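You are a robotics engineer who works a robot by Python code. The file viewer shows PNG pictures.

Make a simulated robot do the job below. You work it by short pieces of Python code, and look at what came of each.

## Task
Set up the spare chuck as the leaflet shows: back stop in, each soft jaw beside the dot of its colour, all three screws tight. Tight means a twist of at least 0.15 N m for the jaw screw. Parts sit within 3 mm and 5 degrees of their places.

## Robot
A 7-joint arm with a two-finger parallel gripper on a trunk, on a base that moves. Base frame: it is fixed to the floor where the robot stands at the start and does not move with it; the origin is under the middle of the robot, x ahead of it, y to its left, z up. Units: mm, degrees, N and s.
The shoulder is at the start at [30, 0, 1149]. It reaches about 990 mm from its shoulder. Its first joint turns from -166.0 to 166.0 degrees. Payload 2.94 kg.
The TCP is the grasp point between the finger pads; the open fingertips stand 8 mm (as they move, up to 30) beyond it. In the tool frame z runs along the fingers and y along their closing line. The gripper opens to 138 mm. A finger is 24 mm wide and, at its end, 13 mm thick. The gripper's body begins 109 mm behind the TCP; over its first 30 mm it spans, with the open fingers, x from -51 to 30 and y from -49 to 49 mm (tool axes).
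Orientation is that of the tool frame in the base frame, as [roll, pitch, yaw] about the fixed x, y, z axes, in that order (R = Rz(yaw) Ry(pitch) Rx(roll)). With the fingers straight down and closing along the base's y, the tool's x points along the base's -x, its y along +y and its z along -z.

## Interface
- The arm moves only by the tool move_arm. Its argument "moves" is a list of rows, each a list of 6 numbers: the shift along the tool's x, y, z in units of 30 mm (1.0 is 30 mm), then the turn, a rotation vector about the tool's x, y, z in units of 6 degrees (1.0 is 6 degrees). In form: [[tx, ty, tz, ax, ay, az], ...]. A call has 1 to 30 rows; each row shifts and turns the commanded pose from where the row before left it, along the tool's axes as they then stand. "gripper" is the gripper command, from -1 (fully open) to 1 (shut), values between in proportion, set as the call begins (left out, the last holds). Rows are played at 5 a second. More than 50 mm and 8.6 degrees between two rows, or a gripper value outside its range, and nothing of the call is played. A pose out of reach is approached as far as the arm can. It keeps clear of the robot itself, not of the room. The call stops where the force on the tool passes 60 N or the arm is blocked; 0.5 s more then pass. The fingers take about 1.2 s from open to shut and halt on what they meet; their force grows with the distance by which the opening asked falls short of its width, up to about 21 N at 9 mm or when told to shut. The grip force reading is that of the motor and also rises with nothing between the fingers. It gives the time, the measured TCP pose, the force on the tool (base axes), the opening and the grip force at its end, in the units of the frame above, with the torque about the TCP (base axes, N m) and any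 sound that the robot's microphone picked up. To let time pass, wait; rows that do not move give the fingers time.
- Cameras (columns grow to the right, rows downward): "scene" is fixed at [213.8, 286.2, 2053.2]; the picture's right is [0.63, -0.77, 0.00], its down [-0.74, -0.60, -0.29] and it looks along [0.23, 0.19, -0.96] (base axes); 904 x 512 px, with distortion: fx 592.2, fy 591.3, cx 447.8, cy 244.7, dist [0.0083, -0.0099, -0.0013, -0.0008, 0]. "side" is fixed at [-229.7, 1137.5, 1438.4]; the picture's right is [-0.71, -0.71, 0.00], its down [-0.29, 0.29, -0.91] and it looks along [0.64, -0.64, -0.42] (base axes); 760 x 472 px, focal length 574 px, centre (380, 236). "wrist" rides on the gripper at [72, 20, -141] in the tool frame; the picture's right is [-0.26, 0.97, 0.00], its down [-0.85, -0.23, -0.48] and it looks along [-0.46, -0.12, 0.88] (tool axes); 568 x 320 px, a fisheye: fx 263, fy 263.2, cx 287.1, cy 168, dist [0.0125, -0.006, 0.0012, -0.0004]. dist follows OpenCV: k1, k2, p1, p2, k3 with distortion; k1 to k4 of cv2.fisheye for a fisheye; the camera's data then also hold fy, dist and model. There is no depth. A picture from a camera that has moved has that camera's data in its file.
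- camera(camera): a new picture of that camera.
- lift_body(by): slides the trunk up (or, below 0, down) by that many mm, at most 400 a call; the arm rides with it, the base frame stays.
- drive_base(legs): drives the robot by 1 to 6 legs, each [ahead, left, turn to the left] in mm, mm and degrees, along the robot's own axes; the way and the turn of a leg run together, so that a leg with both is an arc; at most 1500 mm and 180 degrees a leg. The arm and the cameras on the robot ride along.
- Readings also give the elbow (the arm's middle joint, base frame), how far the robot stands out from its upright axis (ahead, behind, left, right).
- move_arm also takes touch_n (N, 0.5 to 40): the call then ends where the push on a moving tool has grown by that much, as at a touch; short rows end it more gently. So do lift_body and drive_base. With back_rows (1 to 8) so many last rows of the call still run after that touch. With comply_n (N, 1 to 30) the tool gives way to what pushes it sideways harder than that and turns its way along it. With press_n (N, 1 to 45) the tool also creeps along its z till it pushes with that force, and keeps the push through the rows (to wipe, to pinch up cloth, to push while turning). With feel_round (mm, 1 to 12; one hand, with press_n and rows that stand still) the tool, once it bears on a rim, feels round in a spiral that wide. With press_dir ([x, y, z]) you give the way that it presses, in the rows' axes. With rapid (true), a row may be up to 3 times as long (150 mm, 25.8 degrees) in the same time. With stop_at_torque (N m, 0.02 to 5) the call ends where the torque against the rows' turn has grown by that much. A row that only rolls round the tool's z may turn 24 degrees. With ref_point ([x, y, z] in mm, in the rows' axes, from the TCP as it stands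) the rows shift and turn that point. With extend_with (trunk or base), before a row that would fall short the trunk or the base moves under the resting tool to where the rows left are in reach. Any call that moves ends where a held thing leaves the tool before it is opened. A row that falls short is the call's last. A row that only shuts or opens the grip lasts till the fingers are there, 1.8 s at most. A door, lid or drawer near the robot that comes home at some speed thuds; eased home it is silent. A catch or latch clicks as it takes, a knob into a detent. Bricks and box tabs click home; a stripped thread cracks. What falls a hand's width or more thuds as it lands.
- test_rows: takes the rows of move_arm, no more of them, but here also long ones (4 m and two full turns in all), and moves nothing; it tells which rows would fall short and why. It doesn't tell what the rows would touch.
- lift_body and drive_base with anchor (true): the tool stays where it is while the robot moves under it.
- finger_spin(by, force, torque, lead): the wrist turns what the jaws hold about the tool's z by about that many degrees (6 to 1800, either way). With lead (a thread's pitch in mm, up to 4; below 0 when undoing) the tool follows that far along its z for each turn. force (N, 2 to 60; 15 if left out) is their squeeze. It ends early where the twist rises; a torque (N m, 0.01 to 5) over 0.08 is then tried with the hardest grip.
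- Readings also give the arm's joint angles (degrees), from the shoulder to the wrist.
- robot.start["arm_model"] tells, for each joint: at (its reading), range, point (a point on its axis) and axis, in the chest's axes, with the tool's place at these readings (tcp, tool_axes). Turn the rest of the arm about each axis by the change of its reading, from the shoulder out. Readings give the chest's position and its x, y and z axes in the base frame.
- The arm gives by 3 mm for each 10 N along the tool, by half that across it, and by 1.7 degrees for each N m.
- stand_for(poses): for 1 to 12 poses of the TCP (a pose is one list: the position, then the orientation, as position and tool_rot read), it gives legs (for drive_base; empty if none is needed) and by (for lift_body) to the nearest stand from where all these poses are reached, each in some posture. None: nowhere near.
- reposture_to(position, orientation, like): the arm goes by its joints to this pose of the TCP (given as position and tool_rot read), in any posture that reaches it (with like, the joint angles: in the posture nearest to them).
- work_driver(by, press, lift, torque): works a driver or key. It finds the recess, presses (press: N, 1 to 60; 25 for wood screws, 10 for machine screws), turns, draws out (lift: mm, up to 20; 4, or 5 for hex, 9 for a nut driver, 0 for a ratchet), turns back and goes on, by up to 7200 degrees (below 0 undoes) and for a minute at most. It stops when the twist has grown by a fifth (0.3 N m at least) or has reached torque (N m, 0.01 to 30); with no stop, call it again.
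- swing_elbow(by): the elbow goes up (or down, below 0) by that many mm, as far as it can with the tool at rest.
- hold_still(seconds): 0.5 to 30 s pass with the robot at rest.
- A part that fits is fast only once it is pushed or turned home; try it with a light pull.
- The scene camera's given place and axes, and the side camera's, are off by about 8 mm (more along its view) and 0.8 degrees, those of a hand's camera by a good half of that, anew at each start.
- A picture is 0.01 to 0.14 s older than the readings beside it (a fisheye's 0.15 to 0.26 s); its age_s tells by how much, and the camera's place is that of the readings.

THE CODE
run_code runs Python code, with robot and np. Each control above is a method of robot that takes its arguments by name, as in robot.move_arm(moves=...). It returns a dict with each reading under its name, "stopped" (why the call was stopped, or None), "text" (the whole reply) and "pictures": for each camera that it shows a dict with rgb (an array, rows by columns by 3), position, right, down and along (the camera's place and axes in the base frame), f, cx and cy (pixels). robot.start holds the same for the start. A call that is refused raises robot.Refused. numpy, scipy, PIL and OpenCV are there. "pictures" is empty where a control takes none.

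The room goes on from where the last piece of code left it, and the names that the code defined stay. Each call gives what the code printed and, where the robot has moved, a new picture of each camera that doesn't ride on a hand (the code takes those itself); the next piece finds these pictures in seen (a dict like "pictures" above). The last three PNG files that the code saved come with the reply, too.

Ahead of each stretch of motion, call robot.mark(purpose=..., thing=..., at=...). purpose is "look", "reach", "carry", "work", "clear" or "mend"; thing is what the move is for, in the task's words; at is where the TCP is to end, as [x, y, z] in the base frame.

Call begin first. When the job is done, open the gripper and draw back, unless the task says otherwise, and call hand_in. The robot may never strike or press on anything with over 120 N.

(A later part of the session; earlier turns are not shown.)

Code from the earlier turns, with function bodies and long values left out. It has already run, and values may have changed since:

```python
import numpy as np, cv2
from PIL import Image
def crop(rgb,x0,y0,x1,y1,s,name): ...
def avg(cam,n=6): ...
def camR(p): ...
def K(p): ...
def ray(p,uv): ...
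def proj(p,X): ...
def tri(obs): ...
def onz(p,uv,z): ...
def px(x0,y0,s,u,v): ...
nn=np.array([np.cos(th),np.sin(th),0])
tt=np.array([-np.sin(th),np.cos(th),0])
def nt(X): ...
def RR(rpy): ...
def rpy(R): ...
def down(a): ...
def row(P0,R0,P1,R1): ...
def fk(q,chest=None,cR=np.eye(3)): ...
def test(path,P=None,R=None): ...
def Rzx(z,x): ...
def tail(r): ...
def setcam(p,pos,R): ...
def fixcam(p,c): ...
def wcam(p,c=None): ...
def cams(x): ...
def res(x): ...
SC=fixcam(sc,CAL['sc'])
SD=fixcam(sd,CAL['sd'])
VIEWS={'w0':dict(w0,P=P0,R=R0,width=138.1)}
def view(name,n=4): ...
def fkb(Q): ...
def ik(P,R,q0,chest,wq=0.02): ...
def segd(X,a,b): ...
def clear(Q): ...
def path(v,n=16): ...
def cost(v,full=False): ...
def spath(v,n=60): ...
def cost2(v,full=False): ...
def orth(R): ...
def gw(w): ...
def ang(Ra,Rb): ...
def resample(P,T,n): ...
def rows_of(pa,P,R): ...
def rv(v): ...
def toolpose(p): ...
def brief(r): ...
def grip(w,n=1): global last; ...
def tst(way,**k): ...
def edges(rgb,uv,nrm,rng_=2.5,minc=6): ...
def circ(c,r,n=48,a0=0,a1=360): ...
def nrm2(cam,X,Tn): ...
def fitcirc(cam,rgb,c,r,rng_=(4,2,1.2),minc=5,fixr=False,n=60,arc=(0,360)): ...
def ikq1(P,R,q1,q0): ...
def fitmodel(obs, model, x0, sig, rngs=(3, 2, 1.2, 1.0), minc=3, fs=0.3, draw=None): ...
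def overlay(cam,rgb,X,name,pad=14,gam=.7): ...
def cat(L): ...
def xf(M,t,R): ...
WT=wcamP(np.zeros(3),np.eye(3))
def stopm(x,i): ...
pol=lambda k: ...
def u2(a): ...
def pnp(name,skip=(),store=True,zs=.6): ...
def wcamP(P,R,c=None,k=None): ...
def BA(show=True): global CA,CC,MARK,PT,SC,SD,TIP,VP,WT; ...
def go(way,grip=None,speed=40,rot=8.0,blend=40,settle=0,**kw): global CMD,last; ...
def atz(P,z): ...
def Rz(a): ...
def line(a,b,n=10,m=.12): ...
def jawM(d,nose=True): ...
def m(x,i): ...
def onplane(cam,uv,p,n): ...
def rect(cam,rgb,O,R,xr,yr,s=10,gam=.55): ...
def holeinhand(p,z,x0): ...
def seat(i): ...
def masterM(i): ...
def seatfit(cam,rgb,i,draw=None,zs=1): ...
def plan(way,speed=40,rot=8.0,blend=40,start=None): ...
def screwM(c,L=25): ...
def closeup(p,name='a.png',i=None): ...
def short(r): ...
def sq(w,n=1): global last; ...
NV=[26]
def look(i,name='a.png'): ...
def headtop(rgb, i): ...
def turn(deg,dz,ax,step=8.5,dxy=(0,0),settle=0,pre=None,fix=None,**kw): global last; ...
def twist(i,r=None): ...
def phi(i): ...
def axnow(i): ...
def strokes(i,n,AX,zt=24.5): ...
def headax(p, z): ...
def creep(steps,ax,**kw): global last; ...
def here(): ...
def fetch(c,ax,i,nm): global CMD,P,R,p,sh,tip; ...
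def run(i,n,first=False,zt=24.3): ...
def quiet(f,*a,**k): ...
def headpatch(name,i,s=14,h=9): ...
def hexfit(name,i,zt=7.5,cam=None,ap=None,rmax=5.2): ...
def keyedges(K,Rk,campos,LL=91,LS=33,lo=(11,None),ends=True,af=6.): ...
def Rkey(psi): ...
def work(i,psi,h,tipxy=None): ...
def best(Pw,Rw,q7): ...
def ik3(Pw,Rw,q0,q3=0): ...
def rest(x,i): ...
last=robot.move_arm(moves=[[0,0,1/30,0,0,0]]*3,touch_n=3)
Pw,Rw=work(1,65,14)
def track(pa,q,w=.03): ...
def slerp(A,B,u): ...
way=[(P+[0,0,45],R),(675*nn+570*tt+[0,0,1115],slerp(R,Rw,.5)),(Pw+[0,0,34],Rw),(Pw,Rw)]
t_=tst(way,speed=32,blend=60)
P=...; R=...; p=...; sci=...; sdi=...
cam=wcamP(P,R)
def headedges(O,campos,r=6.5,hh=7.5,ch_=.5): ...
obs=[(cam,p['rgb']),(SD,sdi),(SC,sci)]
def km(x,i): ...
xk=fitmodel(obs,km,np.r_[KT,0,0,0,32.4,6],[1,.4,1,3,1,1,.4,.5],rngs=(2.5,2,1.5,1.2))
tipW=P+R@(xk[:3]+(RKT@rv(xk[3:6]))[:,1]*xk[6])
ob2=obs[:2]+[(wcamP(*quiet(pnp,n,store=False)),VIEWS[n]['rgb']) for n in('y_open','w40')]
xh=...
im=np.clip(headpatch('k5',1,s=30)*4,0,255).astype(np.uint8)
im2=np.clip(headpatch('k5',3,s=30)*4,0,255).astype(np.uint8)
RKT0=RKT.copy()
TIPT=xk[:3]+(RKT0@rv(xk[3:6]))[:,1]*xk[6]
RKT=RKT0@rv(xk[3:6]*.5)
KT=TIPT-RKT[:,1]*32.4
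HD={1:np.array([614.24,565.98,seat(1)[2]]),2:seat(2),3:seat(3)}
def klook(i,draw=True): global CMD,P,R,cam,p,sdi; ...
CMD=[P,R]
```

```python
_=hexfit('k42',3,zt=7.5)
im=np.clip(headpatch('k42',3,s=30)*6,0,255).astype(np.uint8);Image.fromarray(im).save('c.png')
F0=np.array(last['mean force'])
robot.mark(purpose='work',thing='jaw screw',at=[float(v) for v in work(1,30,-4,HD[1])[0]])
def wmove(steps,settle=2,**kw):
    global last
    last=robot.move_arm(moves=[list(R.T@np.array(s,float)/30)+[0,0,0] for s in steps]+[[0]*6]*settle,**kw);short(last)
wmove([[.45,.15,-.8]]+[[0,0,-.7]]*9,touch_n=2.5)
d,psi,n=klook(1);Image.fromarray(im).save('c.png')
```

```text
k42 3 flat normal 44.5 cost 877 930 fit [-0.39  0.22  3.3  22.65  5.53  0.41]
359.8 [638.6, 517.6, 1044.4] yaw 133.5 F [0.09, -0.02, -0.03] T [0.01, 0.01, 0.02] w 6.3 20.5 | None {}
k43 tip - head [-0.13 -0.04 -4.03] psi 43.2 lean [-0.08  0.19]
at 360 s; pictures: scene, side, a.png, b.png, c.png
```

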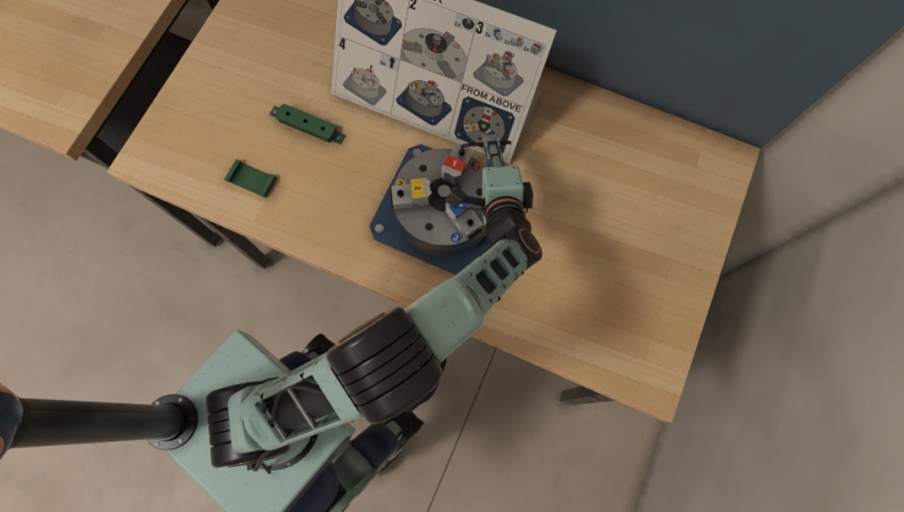

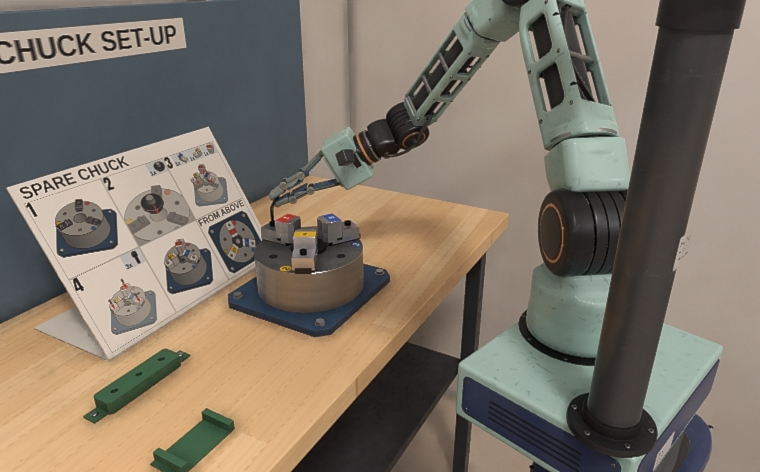

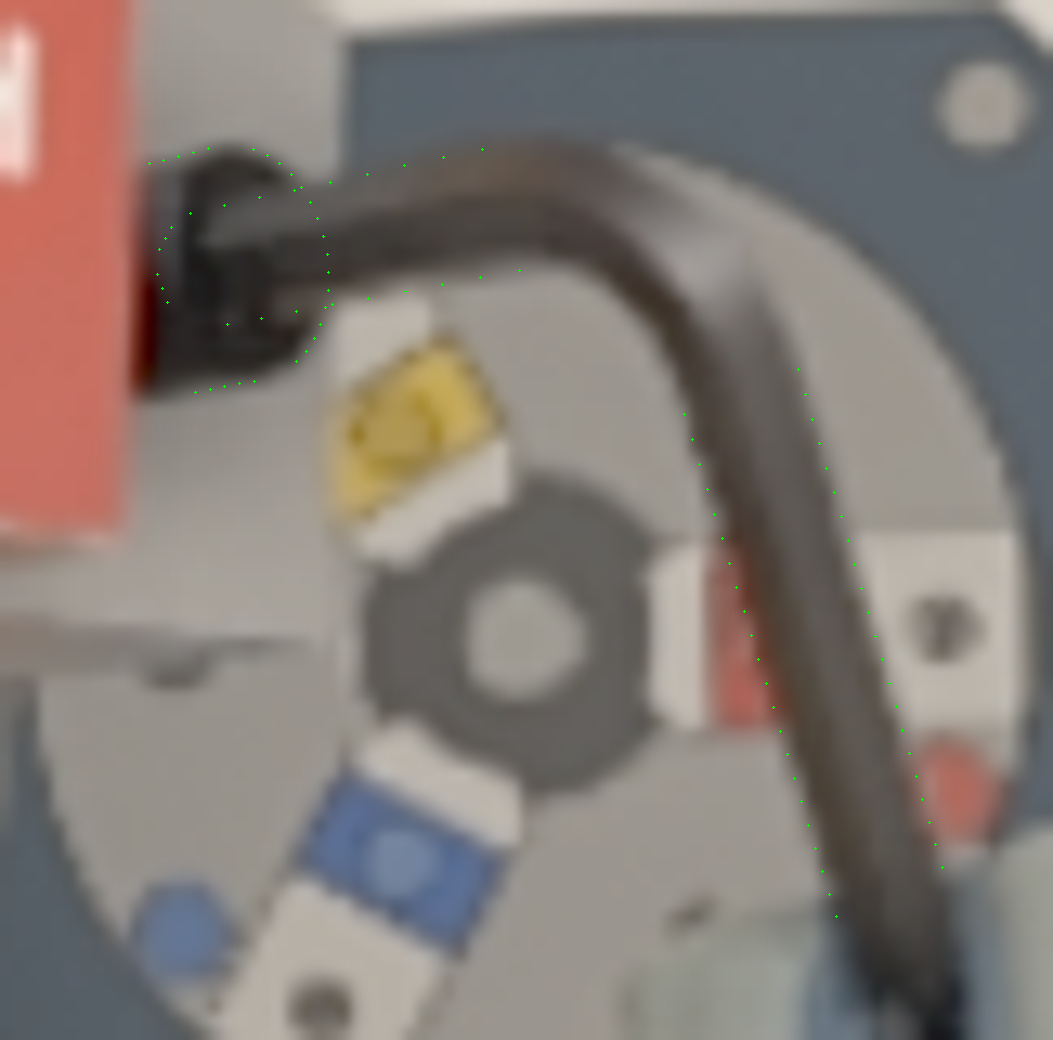

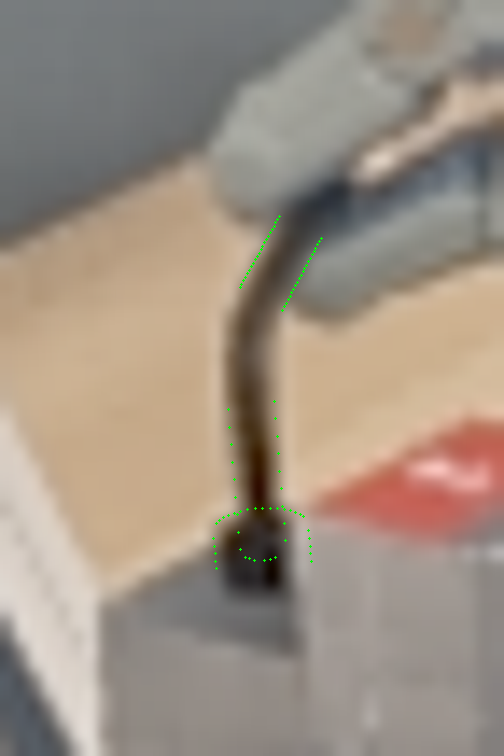

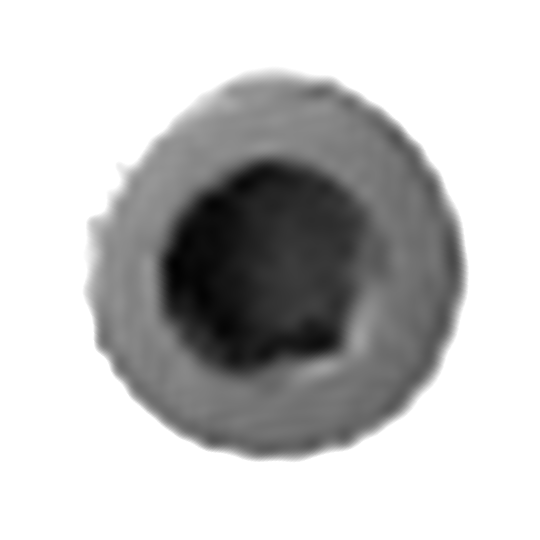

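```python
def kturn(deg,step=1.5,shift=(0,0,0),settle=2,**kw):
    # clockwise (seen from above) about the upright through the key's tip; shift is in base axes
    global last,P,R
    n=int(np.ceil(abs(deg)/step));T=P+R@TIPT;pa=[]
    for k in range(1,n+1):
        Q=Rz(-deg*k/n);pa.append((T+Q@(P-T)+np.array(shift,float)*min(1,k/2),Q@R))
    last=robot.move_arm(moves=rows_of(pa,P,R)+[[0]*6]*settle,**kw);short(last);P,R=pa[-1]
kturn(7.5,shift=(0,0,-.5),stop_at_torque=.2);print('twist',twist(1))
d,psi,n=klook(1)
```

```text
361.3 [632.5, 514.0, 1044.6] yaw 126.3 F [2.11, -1.22, 0.62] T [0.0, -0.05, -0.08] w 6.3 20.0 | None {}
twist 0.007
k44 tip - head [-0.49 -0.27 -4.47] psi 36.2 lean [0.06 0.27]
at 361 s; pictures: scene, side, w.png, a.png, b.png
```

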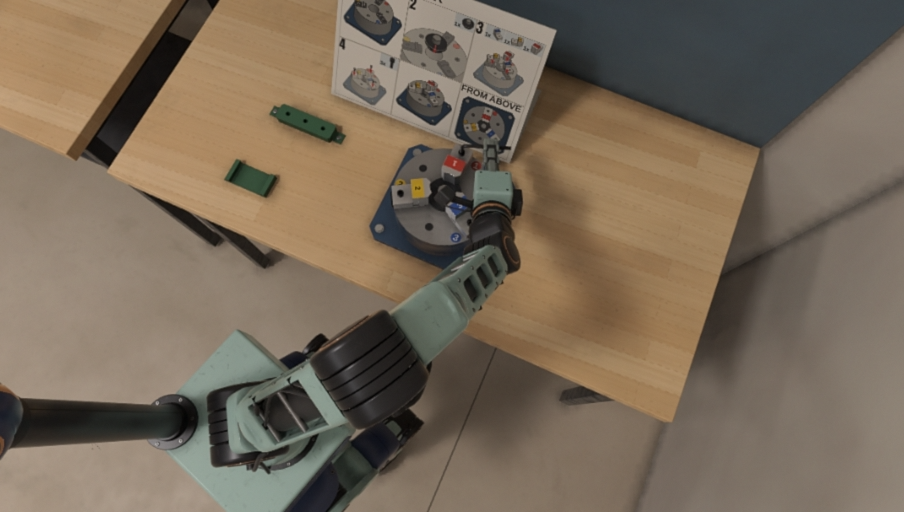

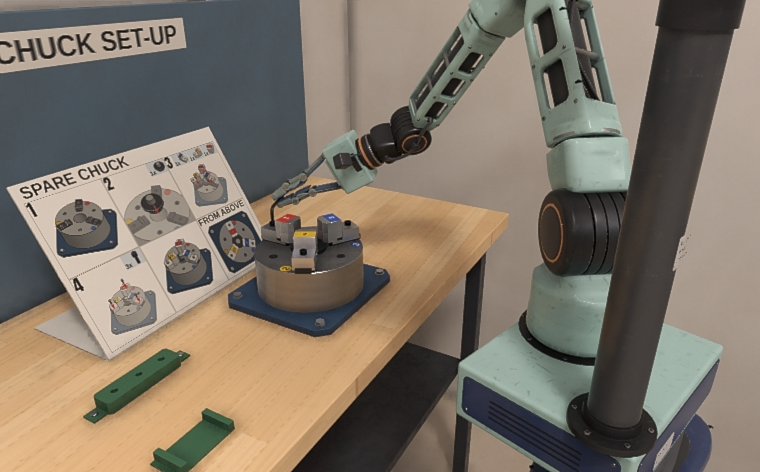

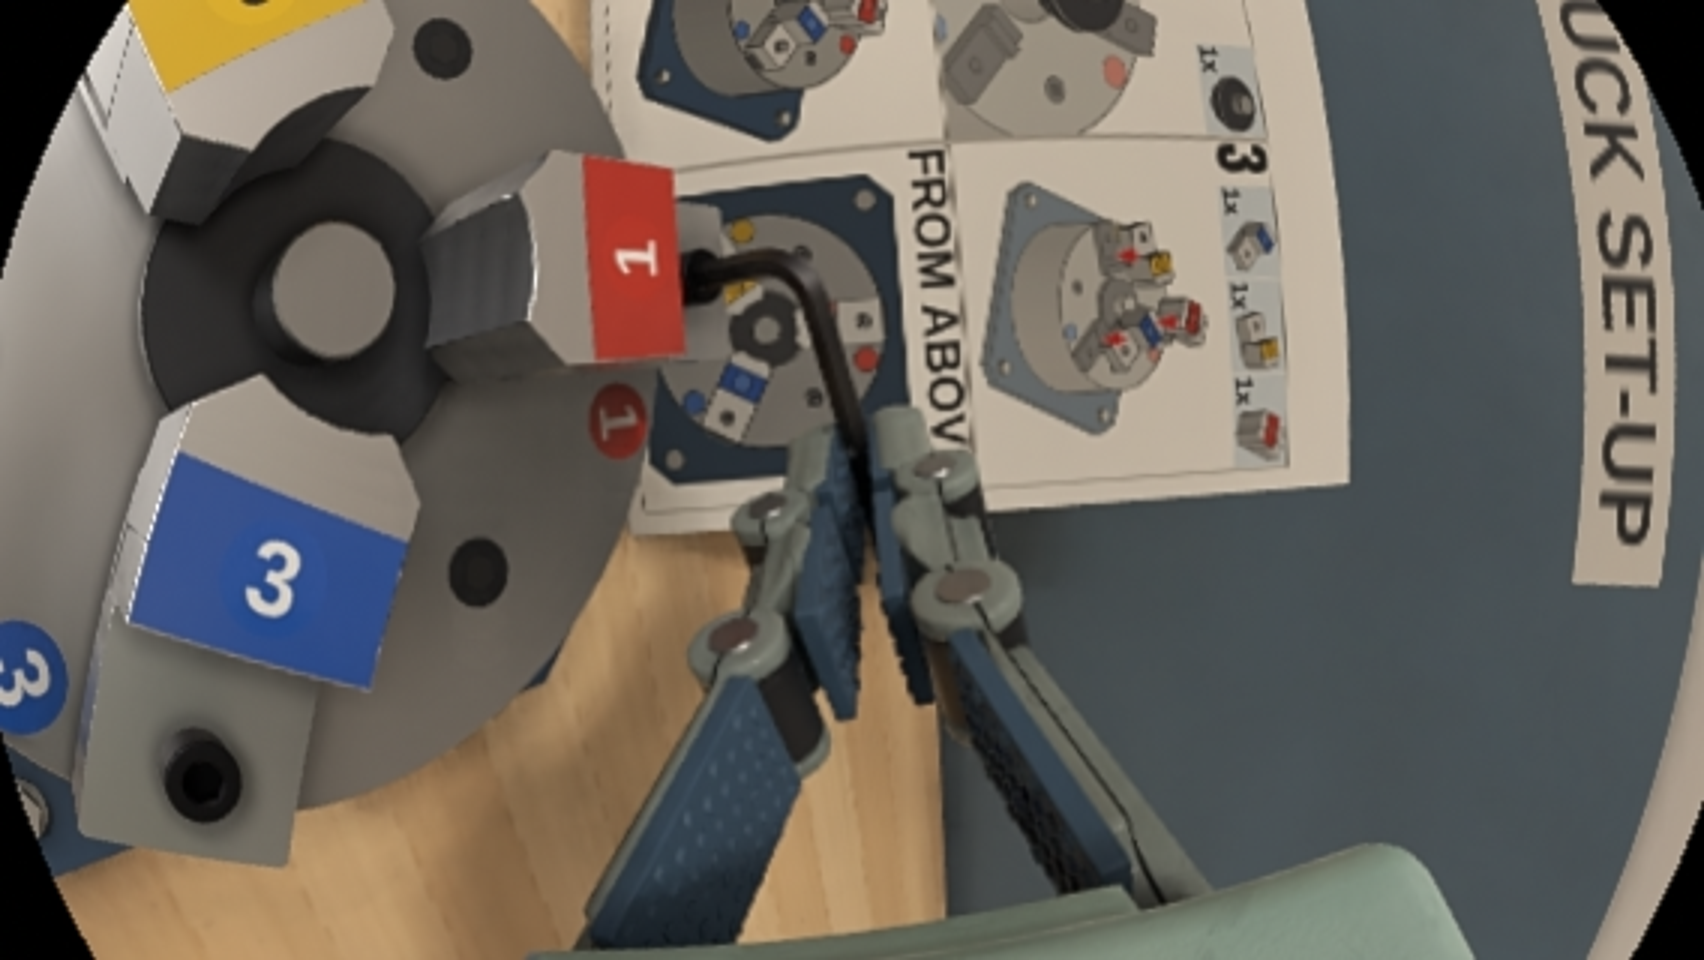

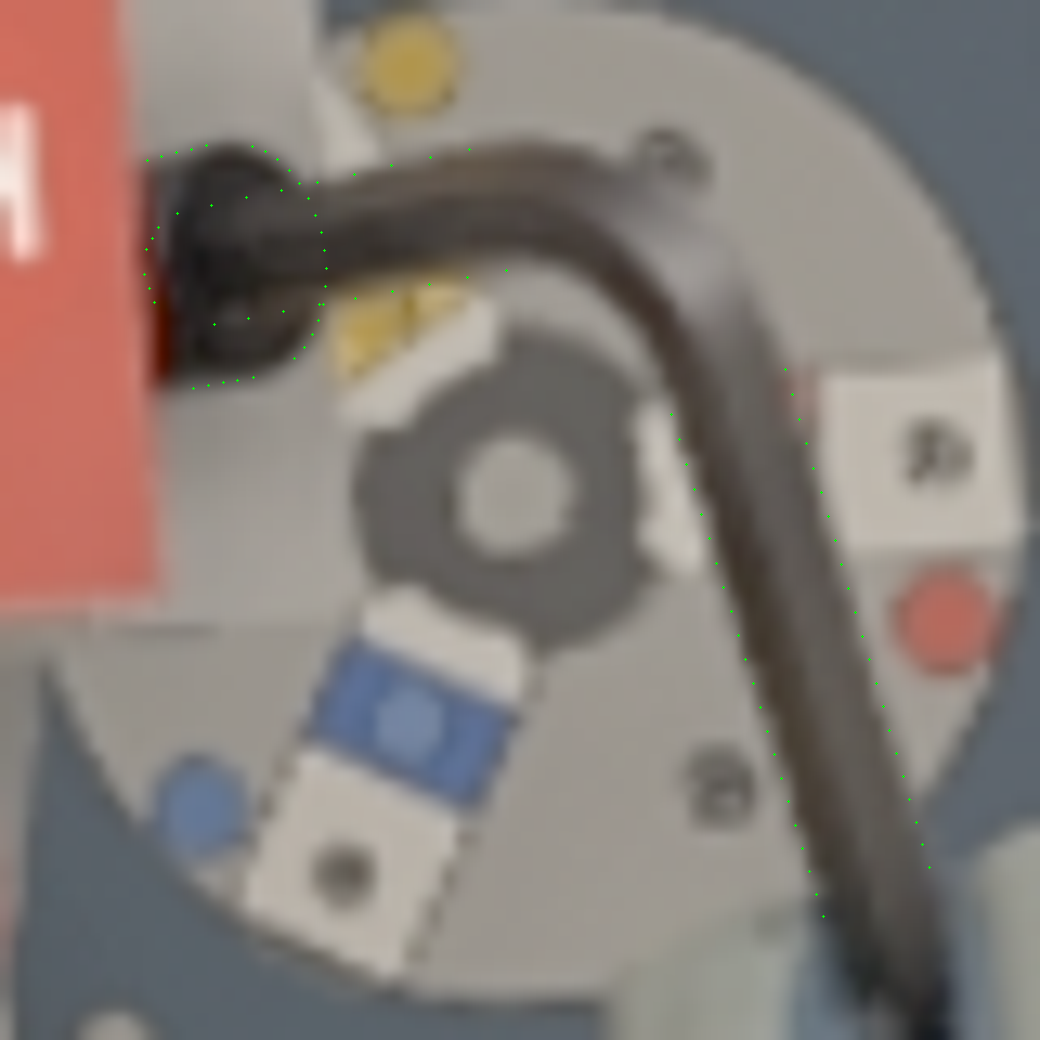

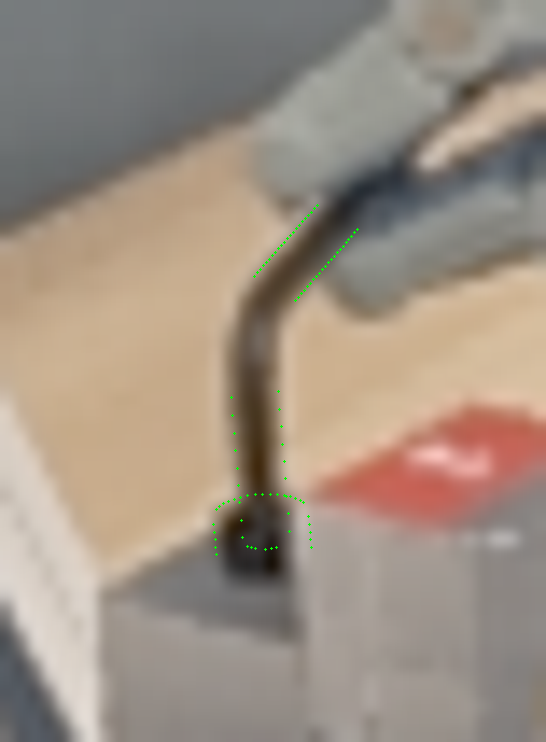

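```python
kturn(7.5,shift=(.25,-.2,0),stop_at_torque=.25);print('twist',twist(1))
d,psi,n=klook(1)
```

```text
362.8 [626.5, 512.4, 1044.0] yaw 118.7 F [3.9, 0.16, 1.68] T [0.04, -0.08, 0.0] w 6.3 20.2 | None {}
twist 0.21
k45 tip - head [ 0.49  0.29 -4.71] psi 28.5 lean [0.42 0.17]
at 363 s; pictures: scene, side, w.png, a.png, b.png
```

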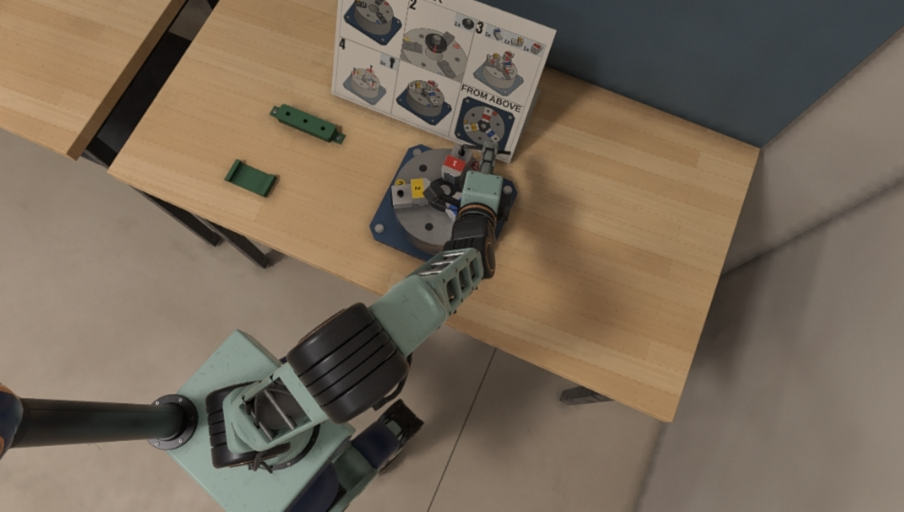

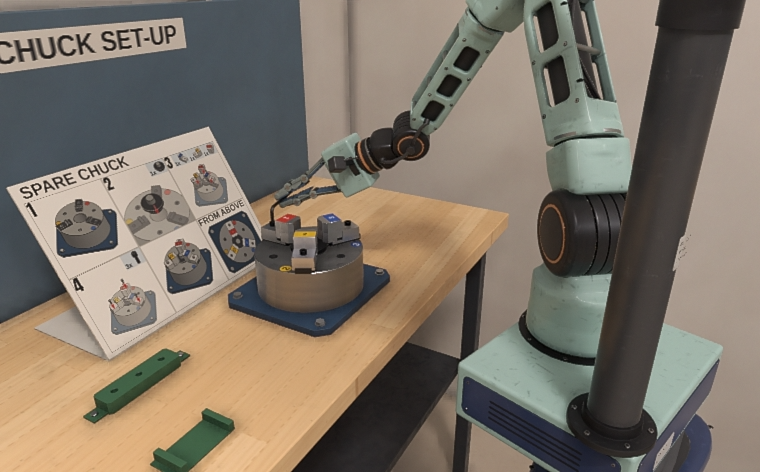

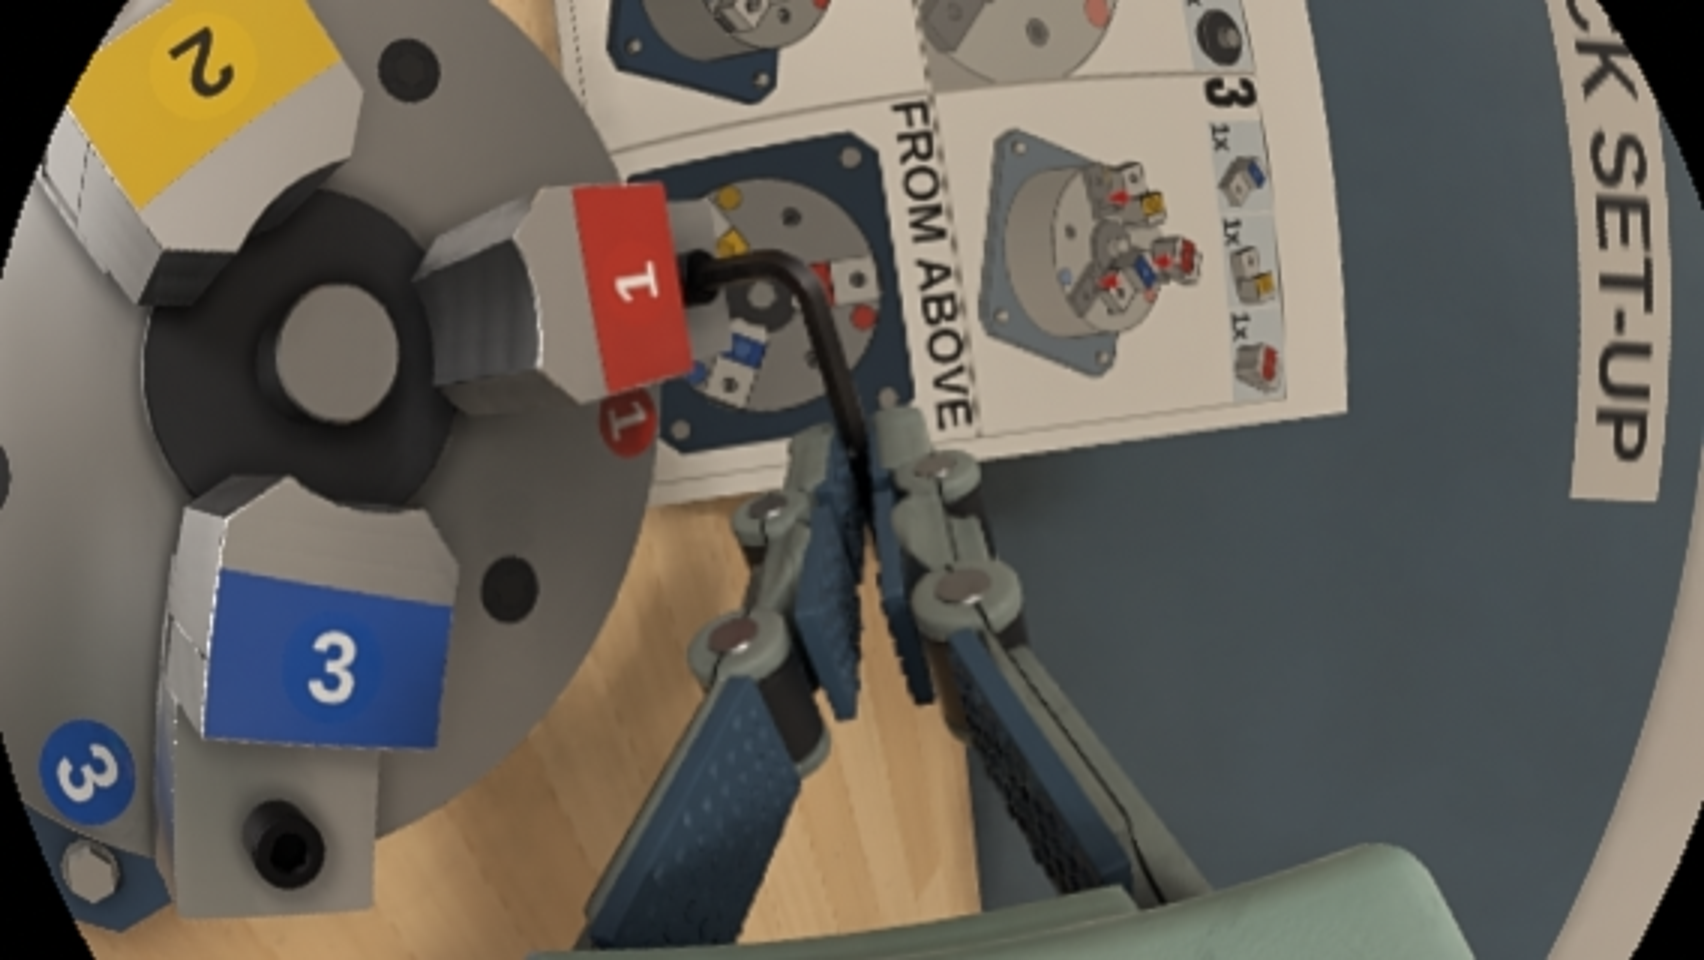

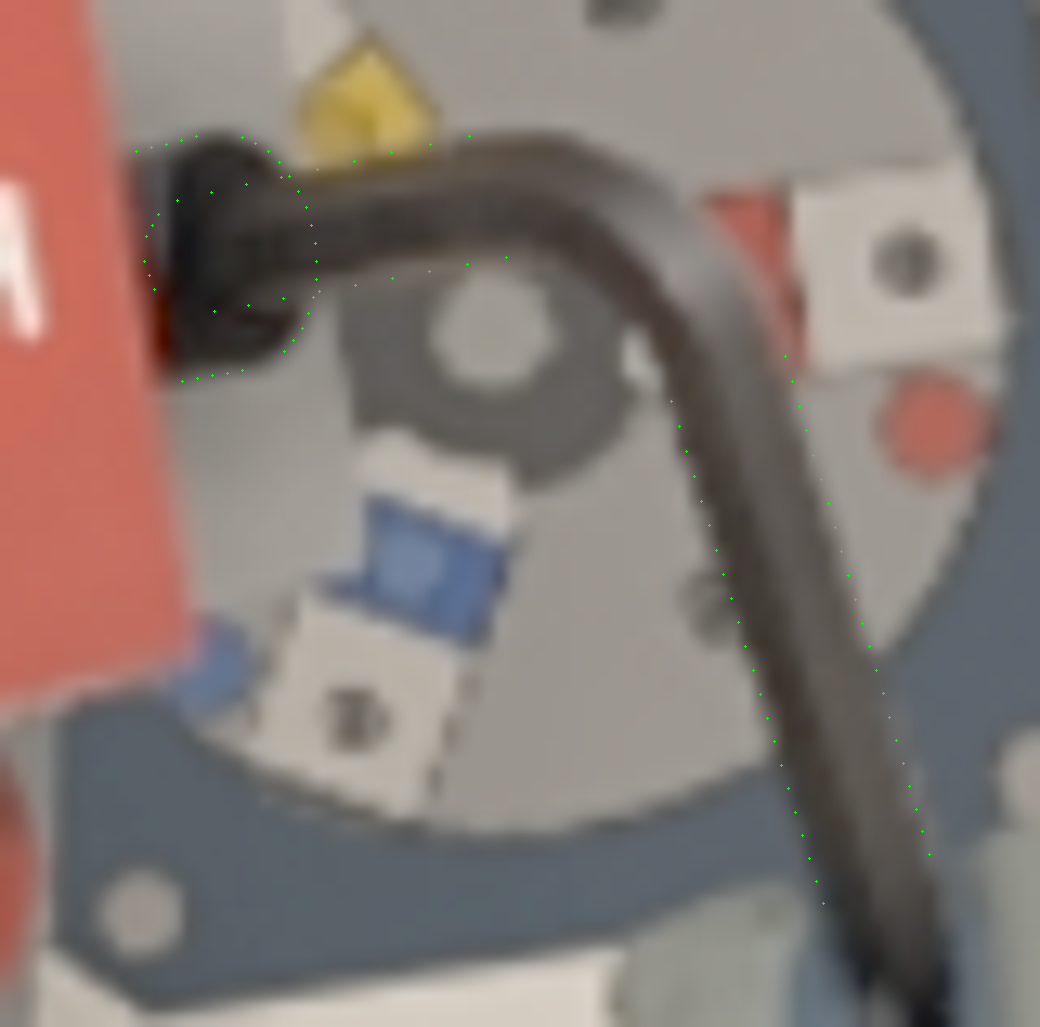

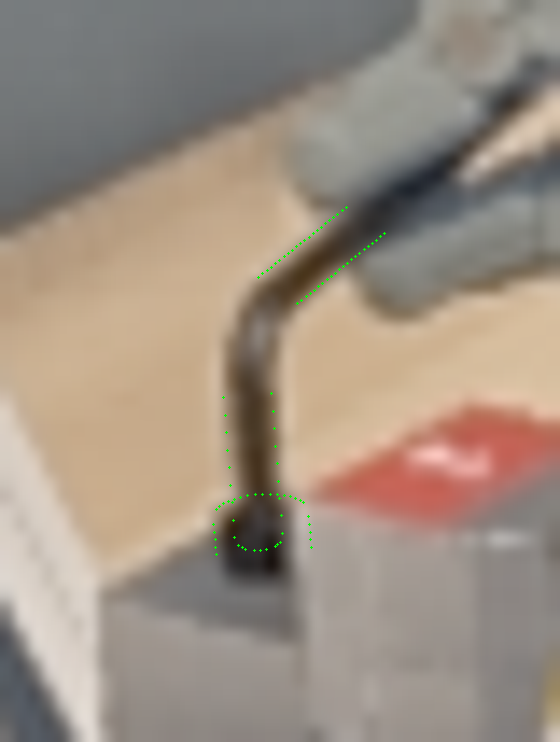

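```python
kturn(3,step=1.0,settle=3,stop_at_torque=.25);print('twist',twist(1),last['joint angles'],last.get('sound'))
d,psi,n=klook(1)
```

```text
364.1 [623.7, 511.5, 1045.7] yaw 115.7 F [4.88, 0.08, 0.19] T [-0.09, -0.12, -0.11] w 6.3 20.3 | None {}
twist 0.156 [35.4, 26.5, 26.3, 125.3, 125.0, 31.0, -70.0] None
k46 tip - head [ 0.65  0.37 -4.64] psi 25.5 lean [0.28 0.19]
at 364 s; pictures: scene, side, w.png, a.png, b.png
```

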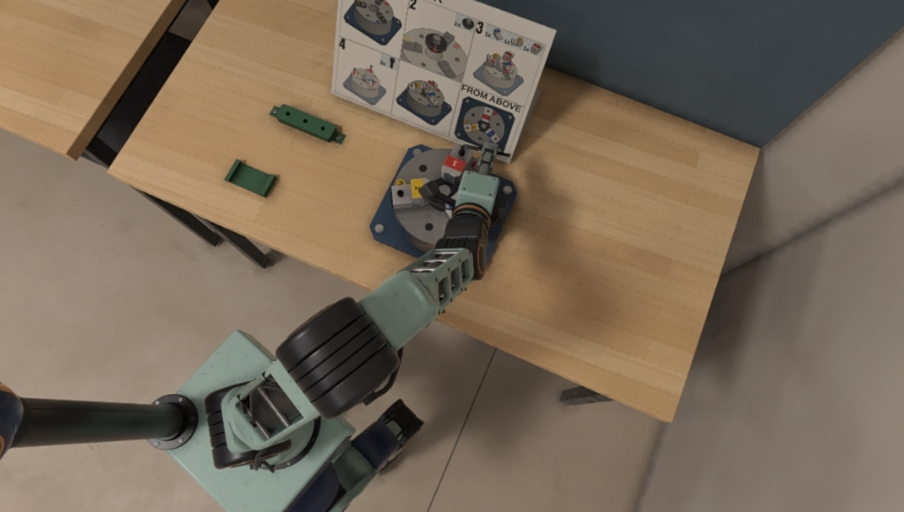

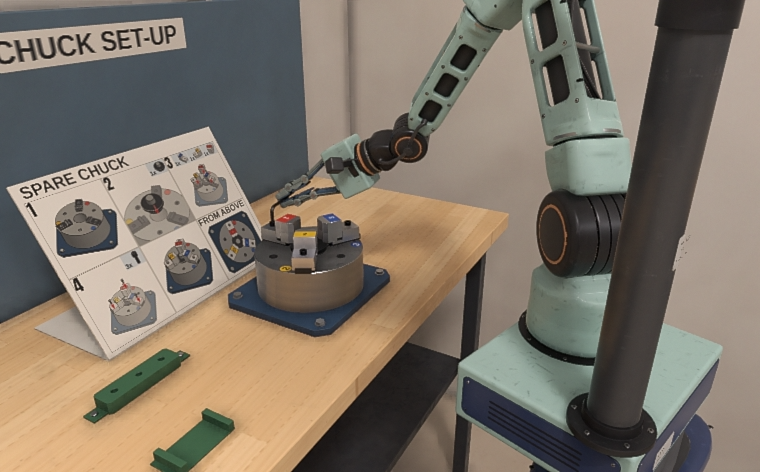

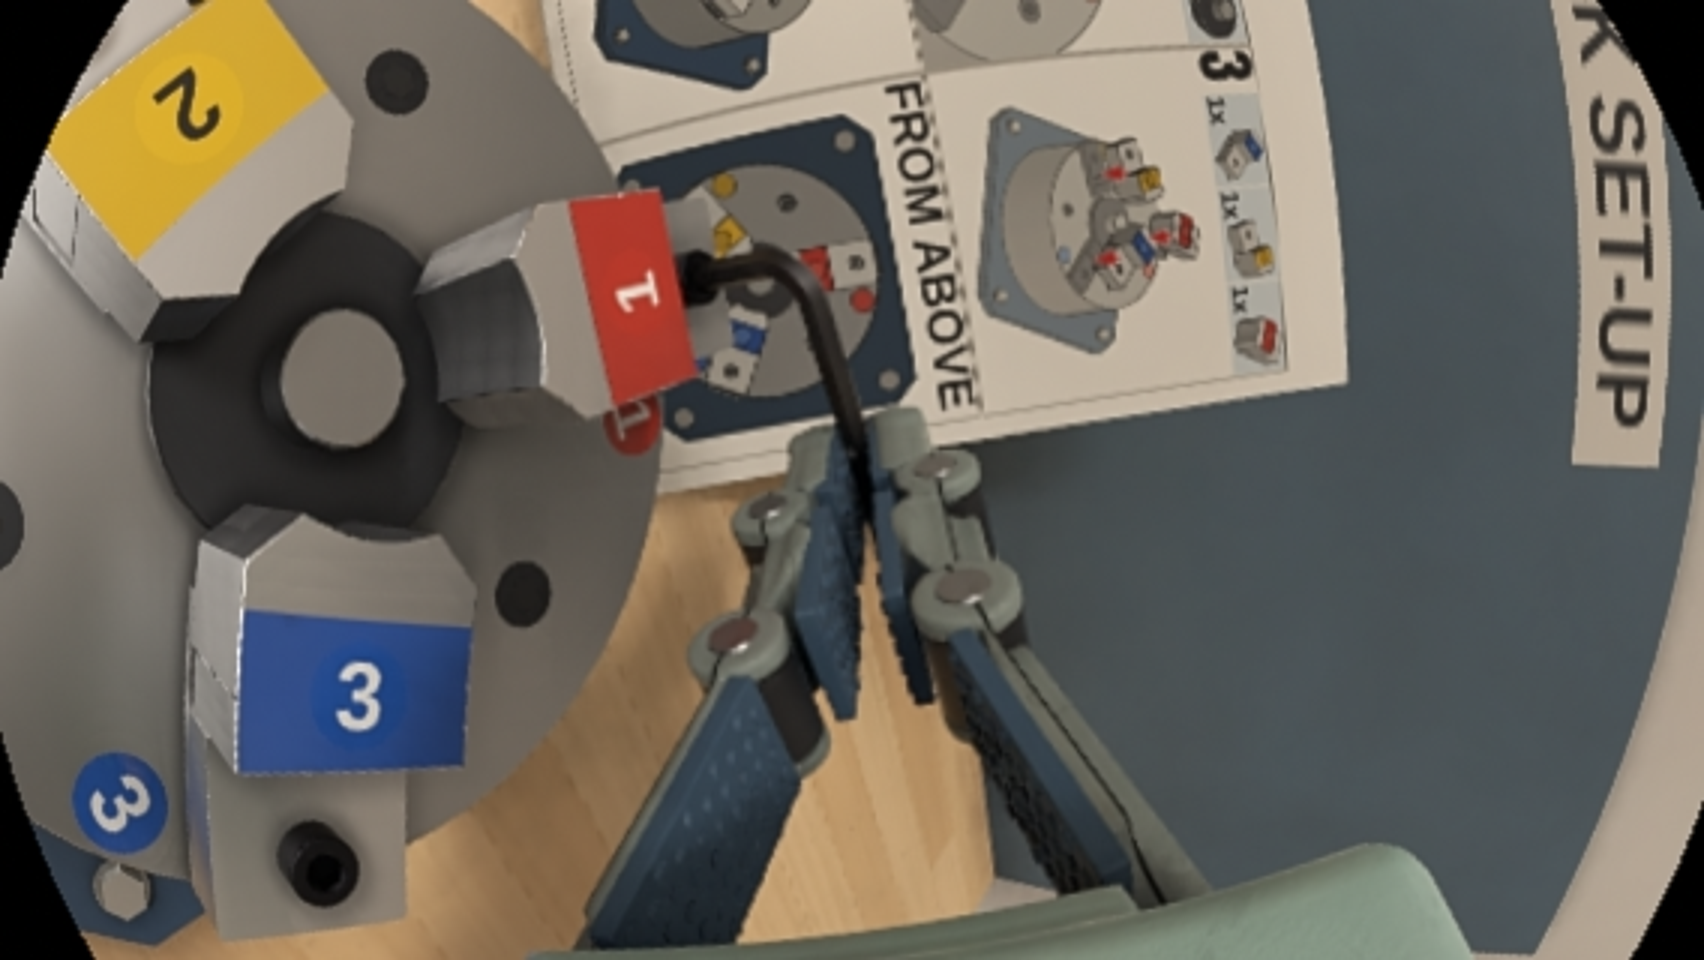

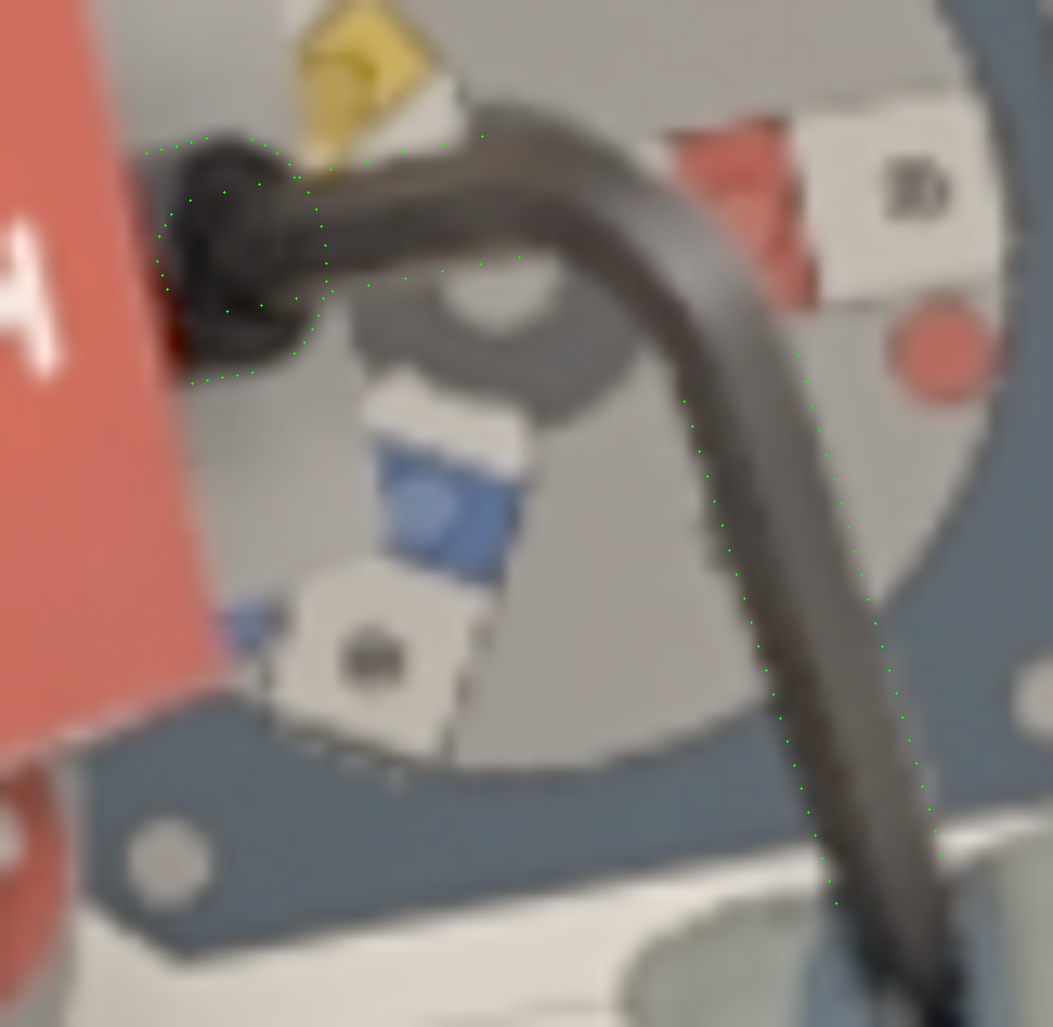

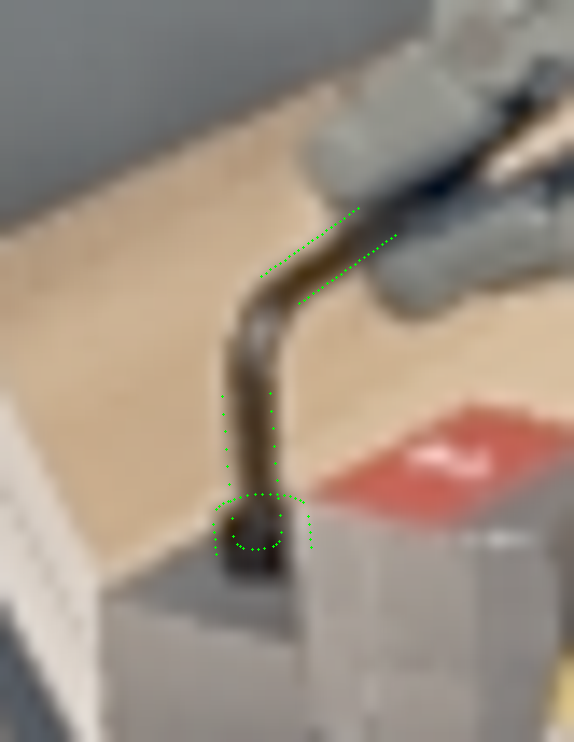

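```python
print(last['text'])
c=robot.camera(camera='scene');print(c['text'][:400])
def tw2(i,r=None):
    r=last if r is None else r
    M=np.array(r['ft_torque'])+np.cross((np.array(r['position'])-seat(i)-[0,0,5])/1000,r['ft_force']);return M.round(3)
print(tw2(1))
def kfit(i,sd=True):
    obs=[(cam,p['rgb'])]+([(SD,sdi)] if sd else [])+[(SC,avg('scene',8)['rgb'])]
    def km(x,j):
        K=P+R@(KT+x[:3]);Rk=R@RKT@rv(x[3:6]);X,T=keyedges(K,Rk,obs[j][0]['position'],91,22,lo=(11,38),af=5.52,ends=False)
        if obs[j][0] is SC:
            X2,T2=keyedges(K,Rk,SC['position'],91,22,lo=(77,89),af=5.52,ends=False);X=np.vstack([X,X2[:44:3]]);T=np.vstack([T,T2[:44:3]])
        return X,T
    return fitmodel(obs,km,np.zeros(6),[.5,.3,1.5,3,2,2],rngs=(2,1.5,1.2))
_=kfit(1)
```

```text
time_s: 364.1
position: [623.7, 511.5, 1045.7]
tool_rot: [119.5, -0.1, 115.7]
ft_force: [6.2, 0.3, -1.4]
mean force: [4.88, 0.08, 0.19]
ft_torque: [-0.09, -0.12, -0.11]
gripper_width: 6.3
finger_force: 20.3
joint angles: [35.4, 26.5, 26.3, 125.3, 125.0, 31.0, -70.0]
elbow: [193.2, 393.3, 1456.9]
joints allow a turn about the tool's z of: [290.0, -110.0]
trunk travel left (down, up): [-369.0, 85.0]
robot x, y, heading: [1.6, 495.1, -0.3]
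stands out: [654.0, 283.0, 283.0, 283.0]
chest position: [4.0, 492.6, 1147.8]
chest axes: [[1.0, -0.0025, -0.0005], [0.0025, 1.0, 0.0], [0.0005, 0.0, 1.0]]
taken
[-0.03  0.14  0.23]
fit [-0.41 -0.14 -1.27  1.42 -2.08  1.62] sg [0.14 0.11 0.27 0.83 0.29 0.43] n 192 med 0.2 inl 0.83
at 364 s; pictures: none, as the robot has not moved
```

```python
sc2=avg('scene',12)['rgb'];P5,R5=quiet(pnp,'k5',store=False)
ims=[]
for (P_,R_,im) in ((P5,R5,sci),(P,R,sc2)):
    Rk=R_@RKT;ims.append(rect(SC,im,P_+R_@KT,np.c_[Rk[:,0],Rk[:,2],Rk[:,1]],(-15,105),(-22,22),s=10,gam=.55))
Image.fromarray(np.vstack(ims)).save('a.png')
Rk=R@RKT;Image.fromarray(rect(SD,sdi,P+R@KT,np.c_[Rk[:,0],-Rk[:,1],Rk[:,2]],(-25,105),(-40,22),s=9,gam=.55)).save('b.png')
Image.fromarray(np.vstack([rect(WT,VIEWS[n_]['rgb'],KT,np.c_[RKT[:,0],-RKT[:,1],RKT[:,2]],(-12,62),(-36,10),s=10,gam=.5) for n_ in('k43','k46')])).save('c.png')
```

```text
at 364 s; pictures: a.png, b.png, c.png
```

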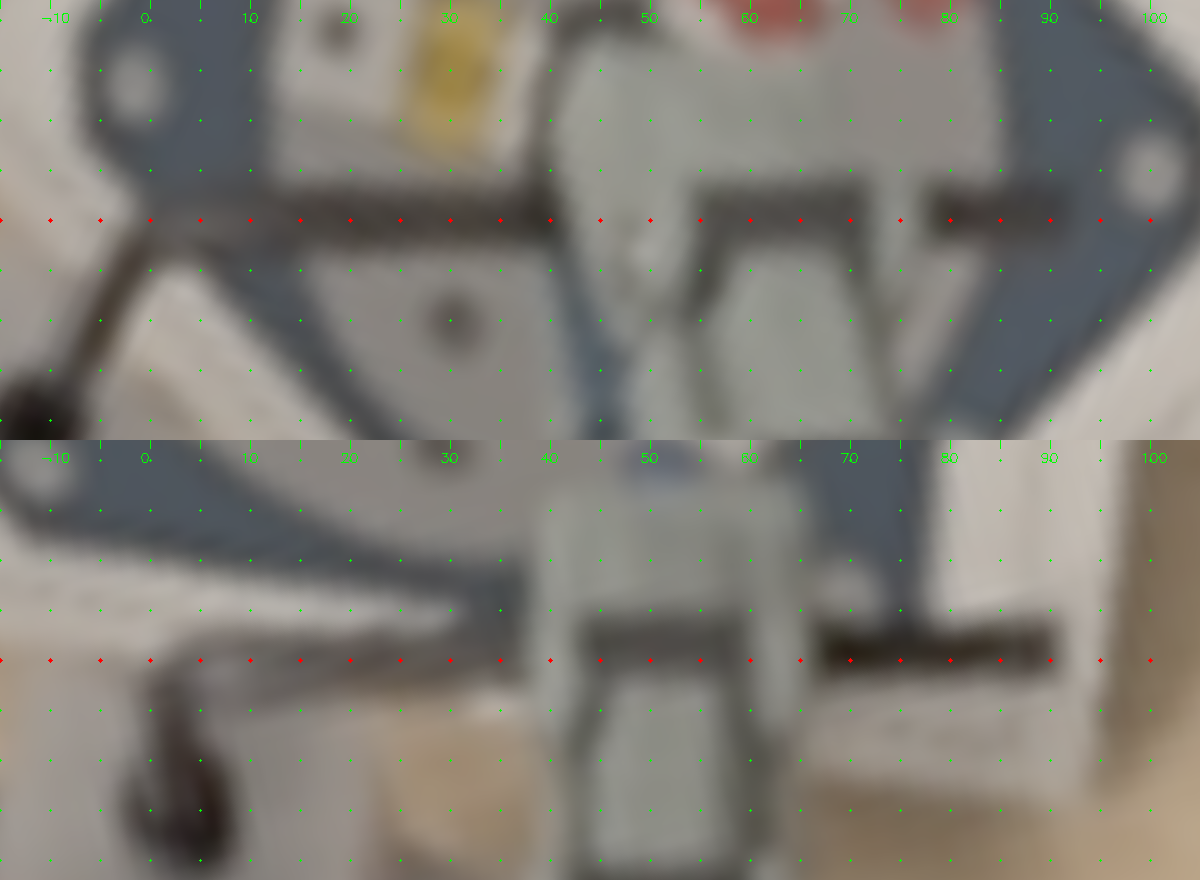

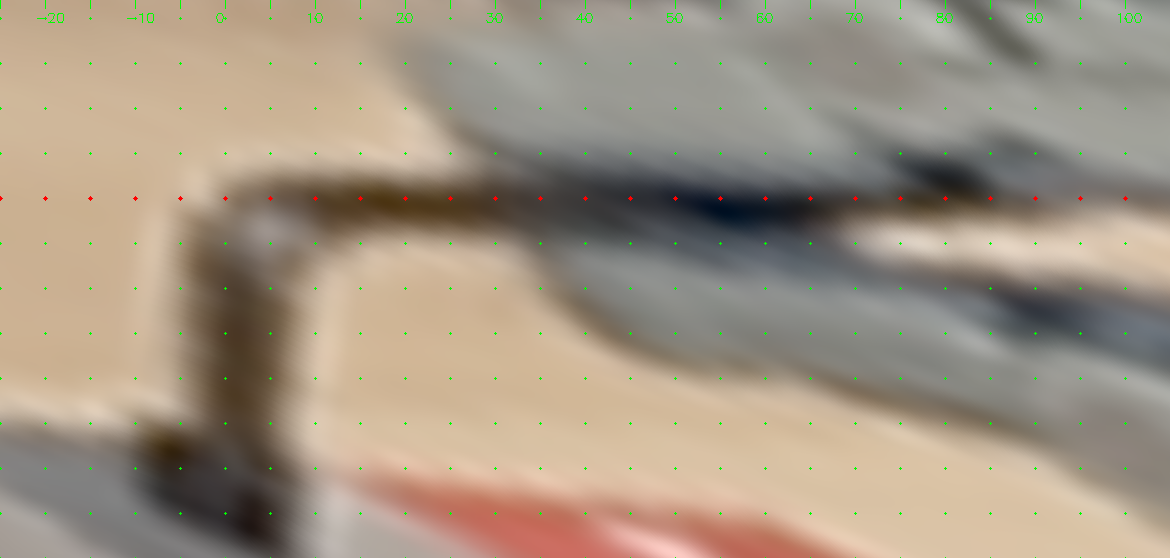

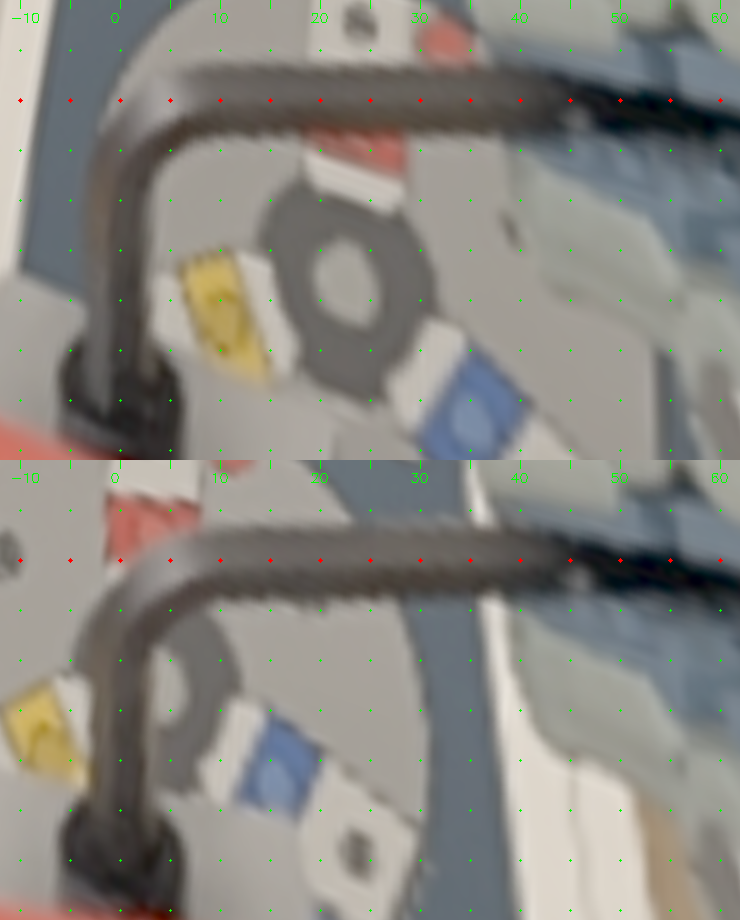

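```python
kturn(6,step=1.0,settle=2,stop_at_torque=.3);print('moment',tw2(1),'F',last['ft_force'],last['joint angles'],last.get('sound'))
d,psi,n=klook(1)
```

```text
365.8 [618.0, 511.7, 1044.4] yaw 110.1 F [6.78, -0.39, -0.22] T [-0.2, -0.13, -0.01] w 6.3 20.4 | None {}
moment [-0.2   0.14  0.36] F [6.8, 0.4, -0.3] [30.2, 24.0, 23.1, 128.7, 139.3, 31.5, -77.2] None
k47 tip - head [ 1.02  0.4  -4.68] psi 19.8 lean [0.31 0.12]
at 366 s; pictures: scene, side, w.png, a.png, b.png
```

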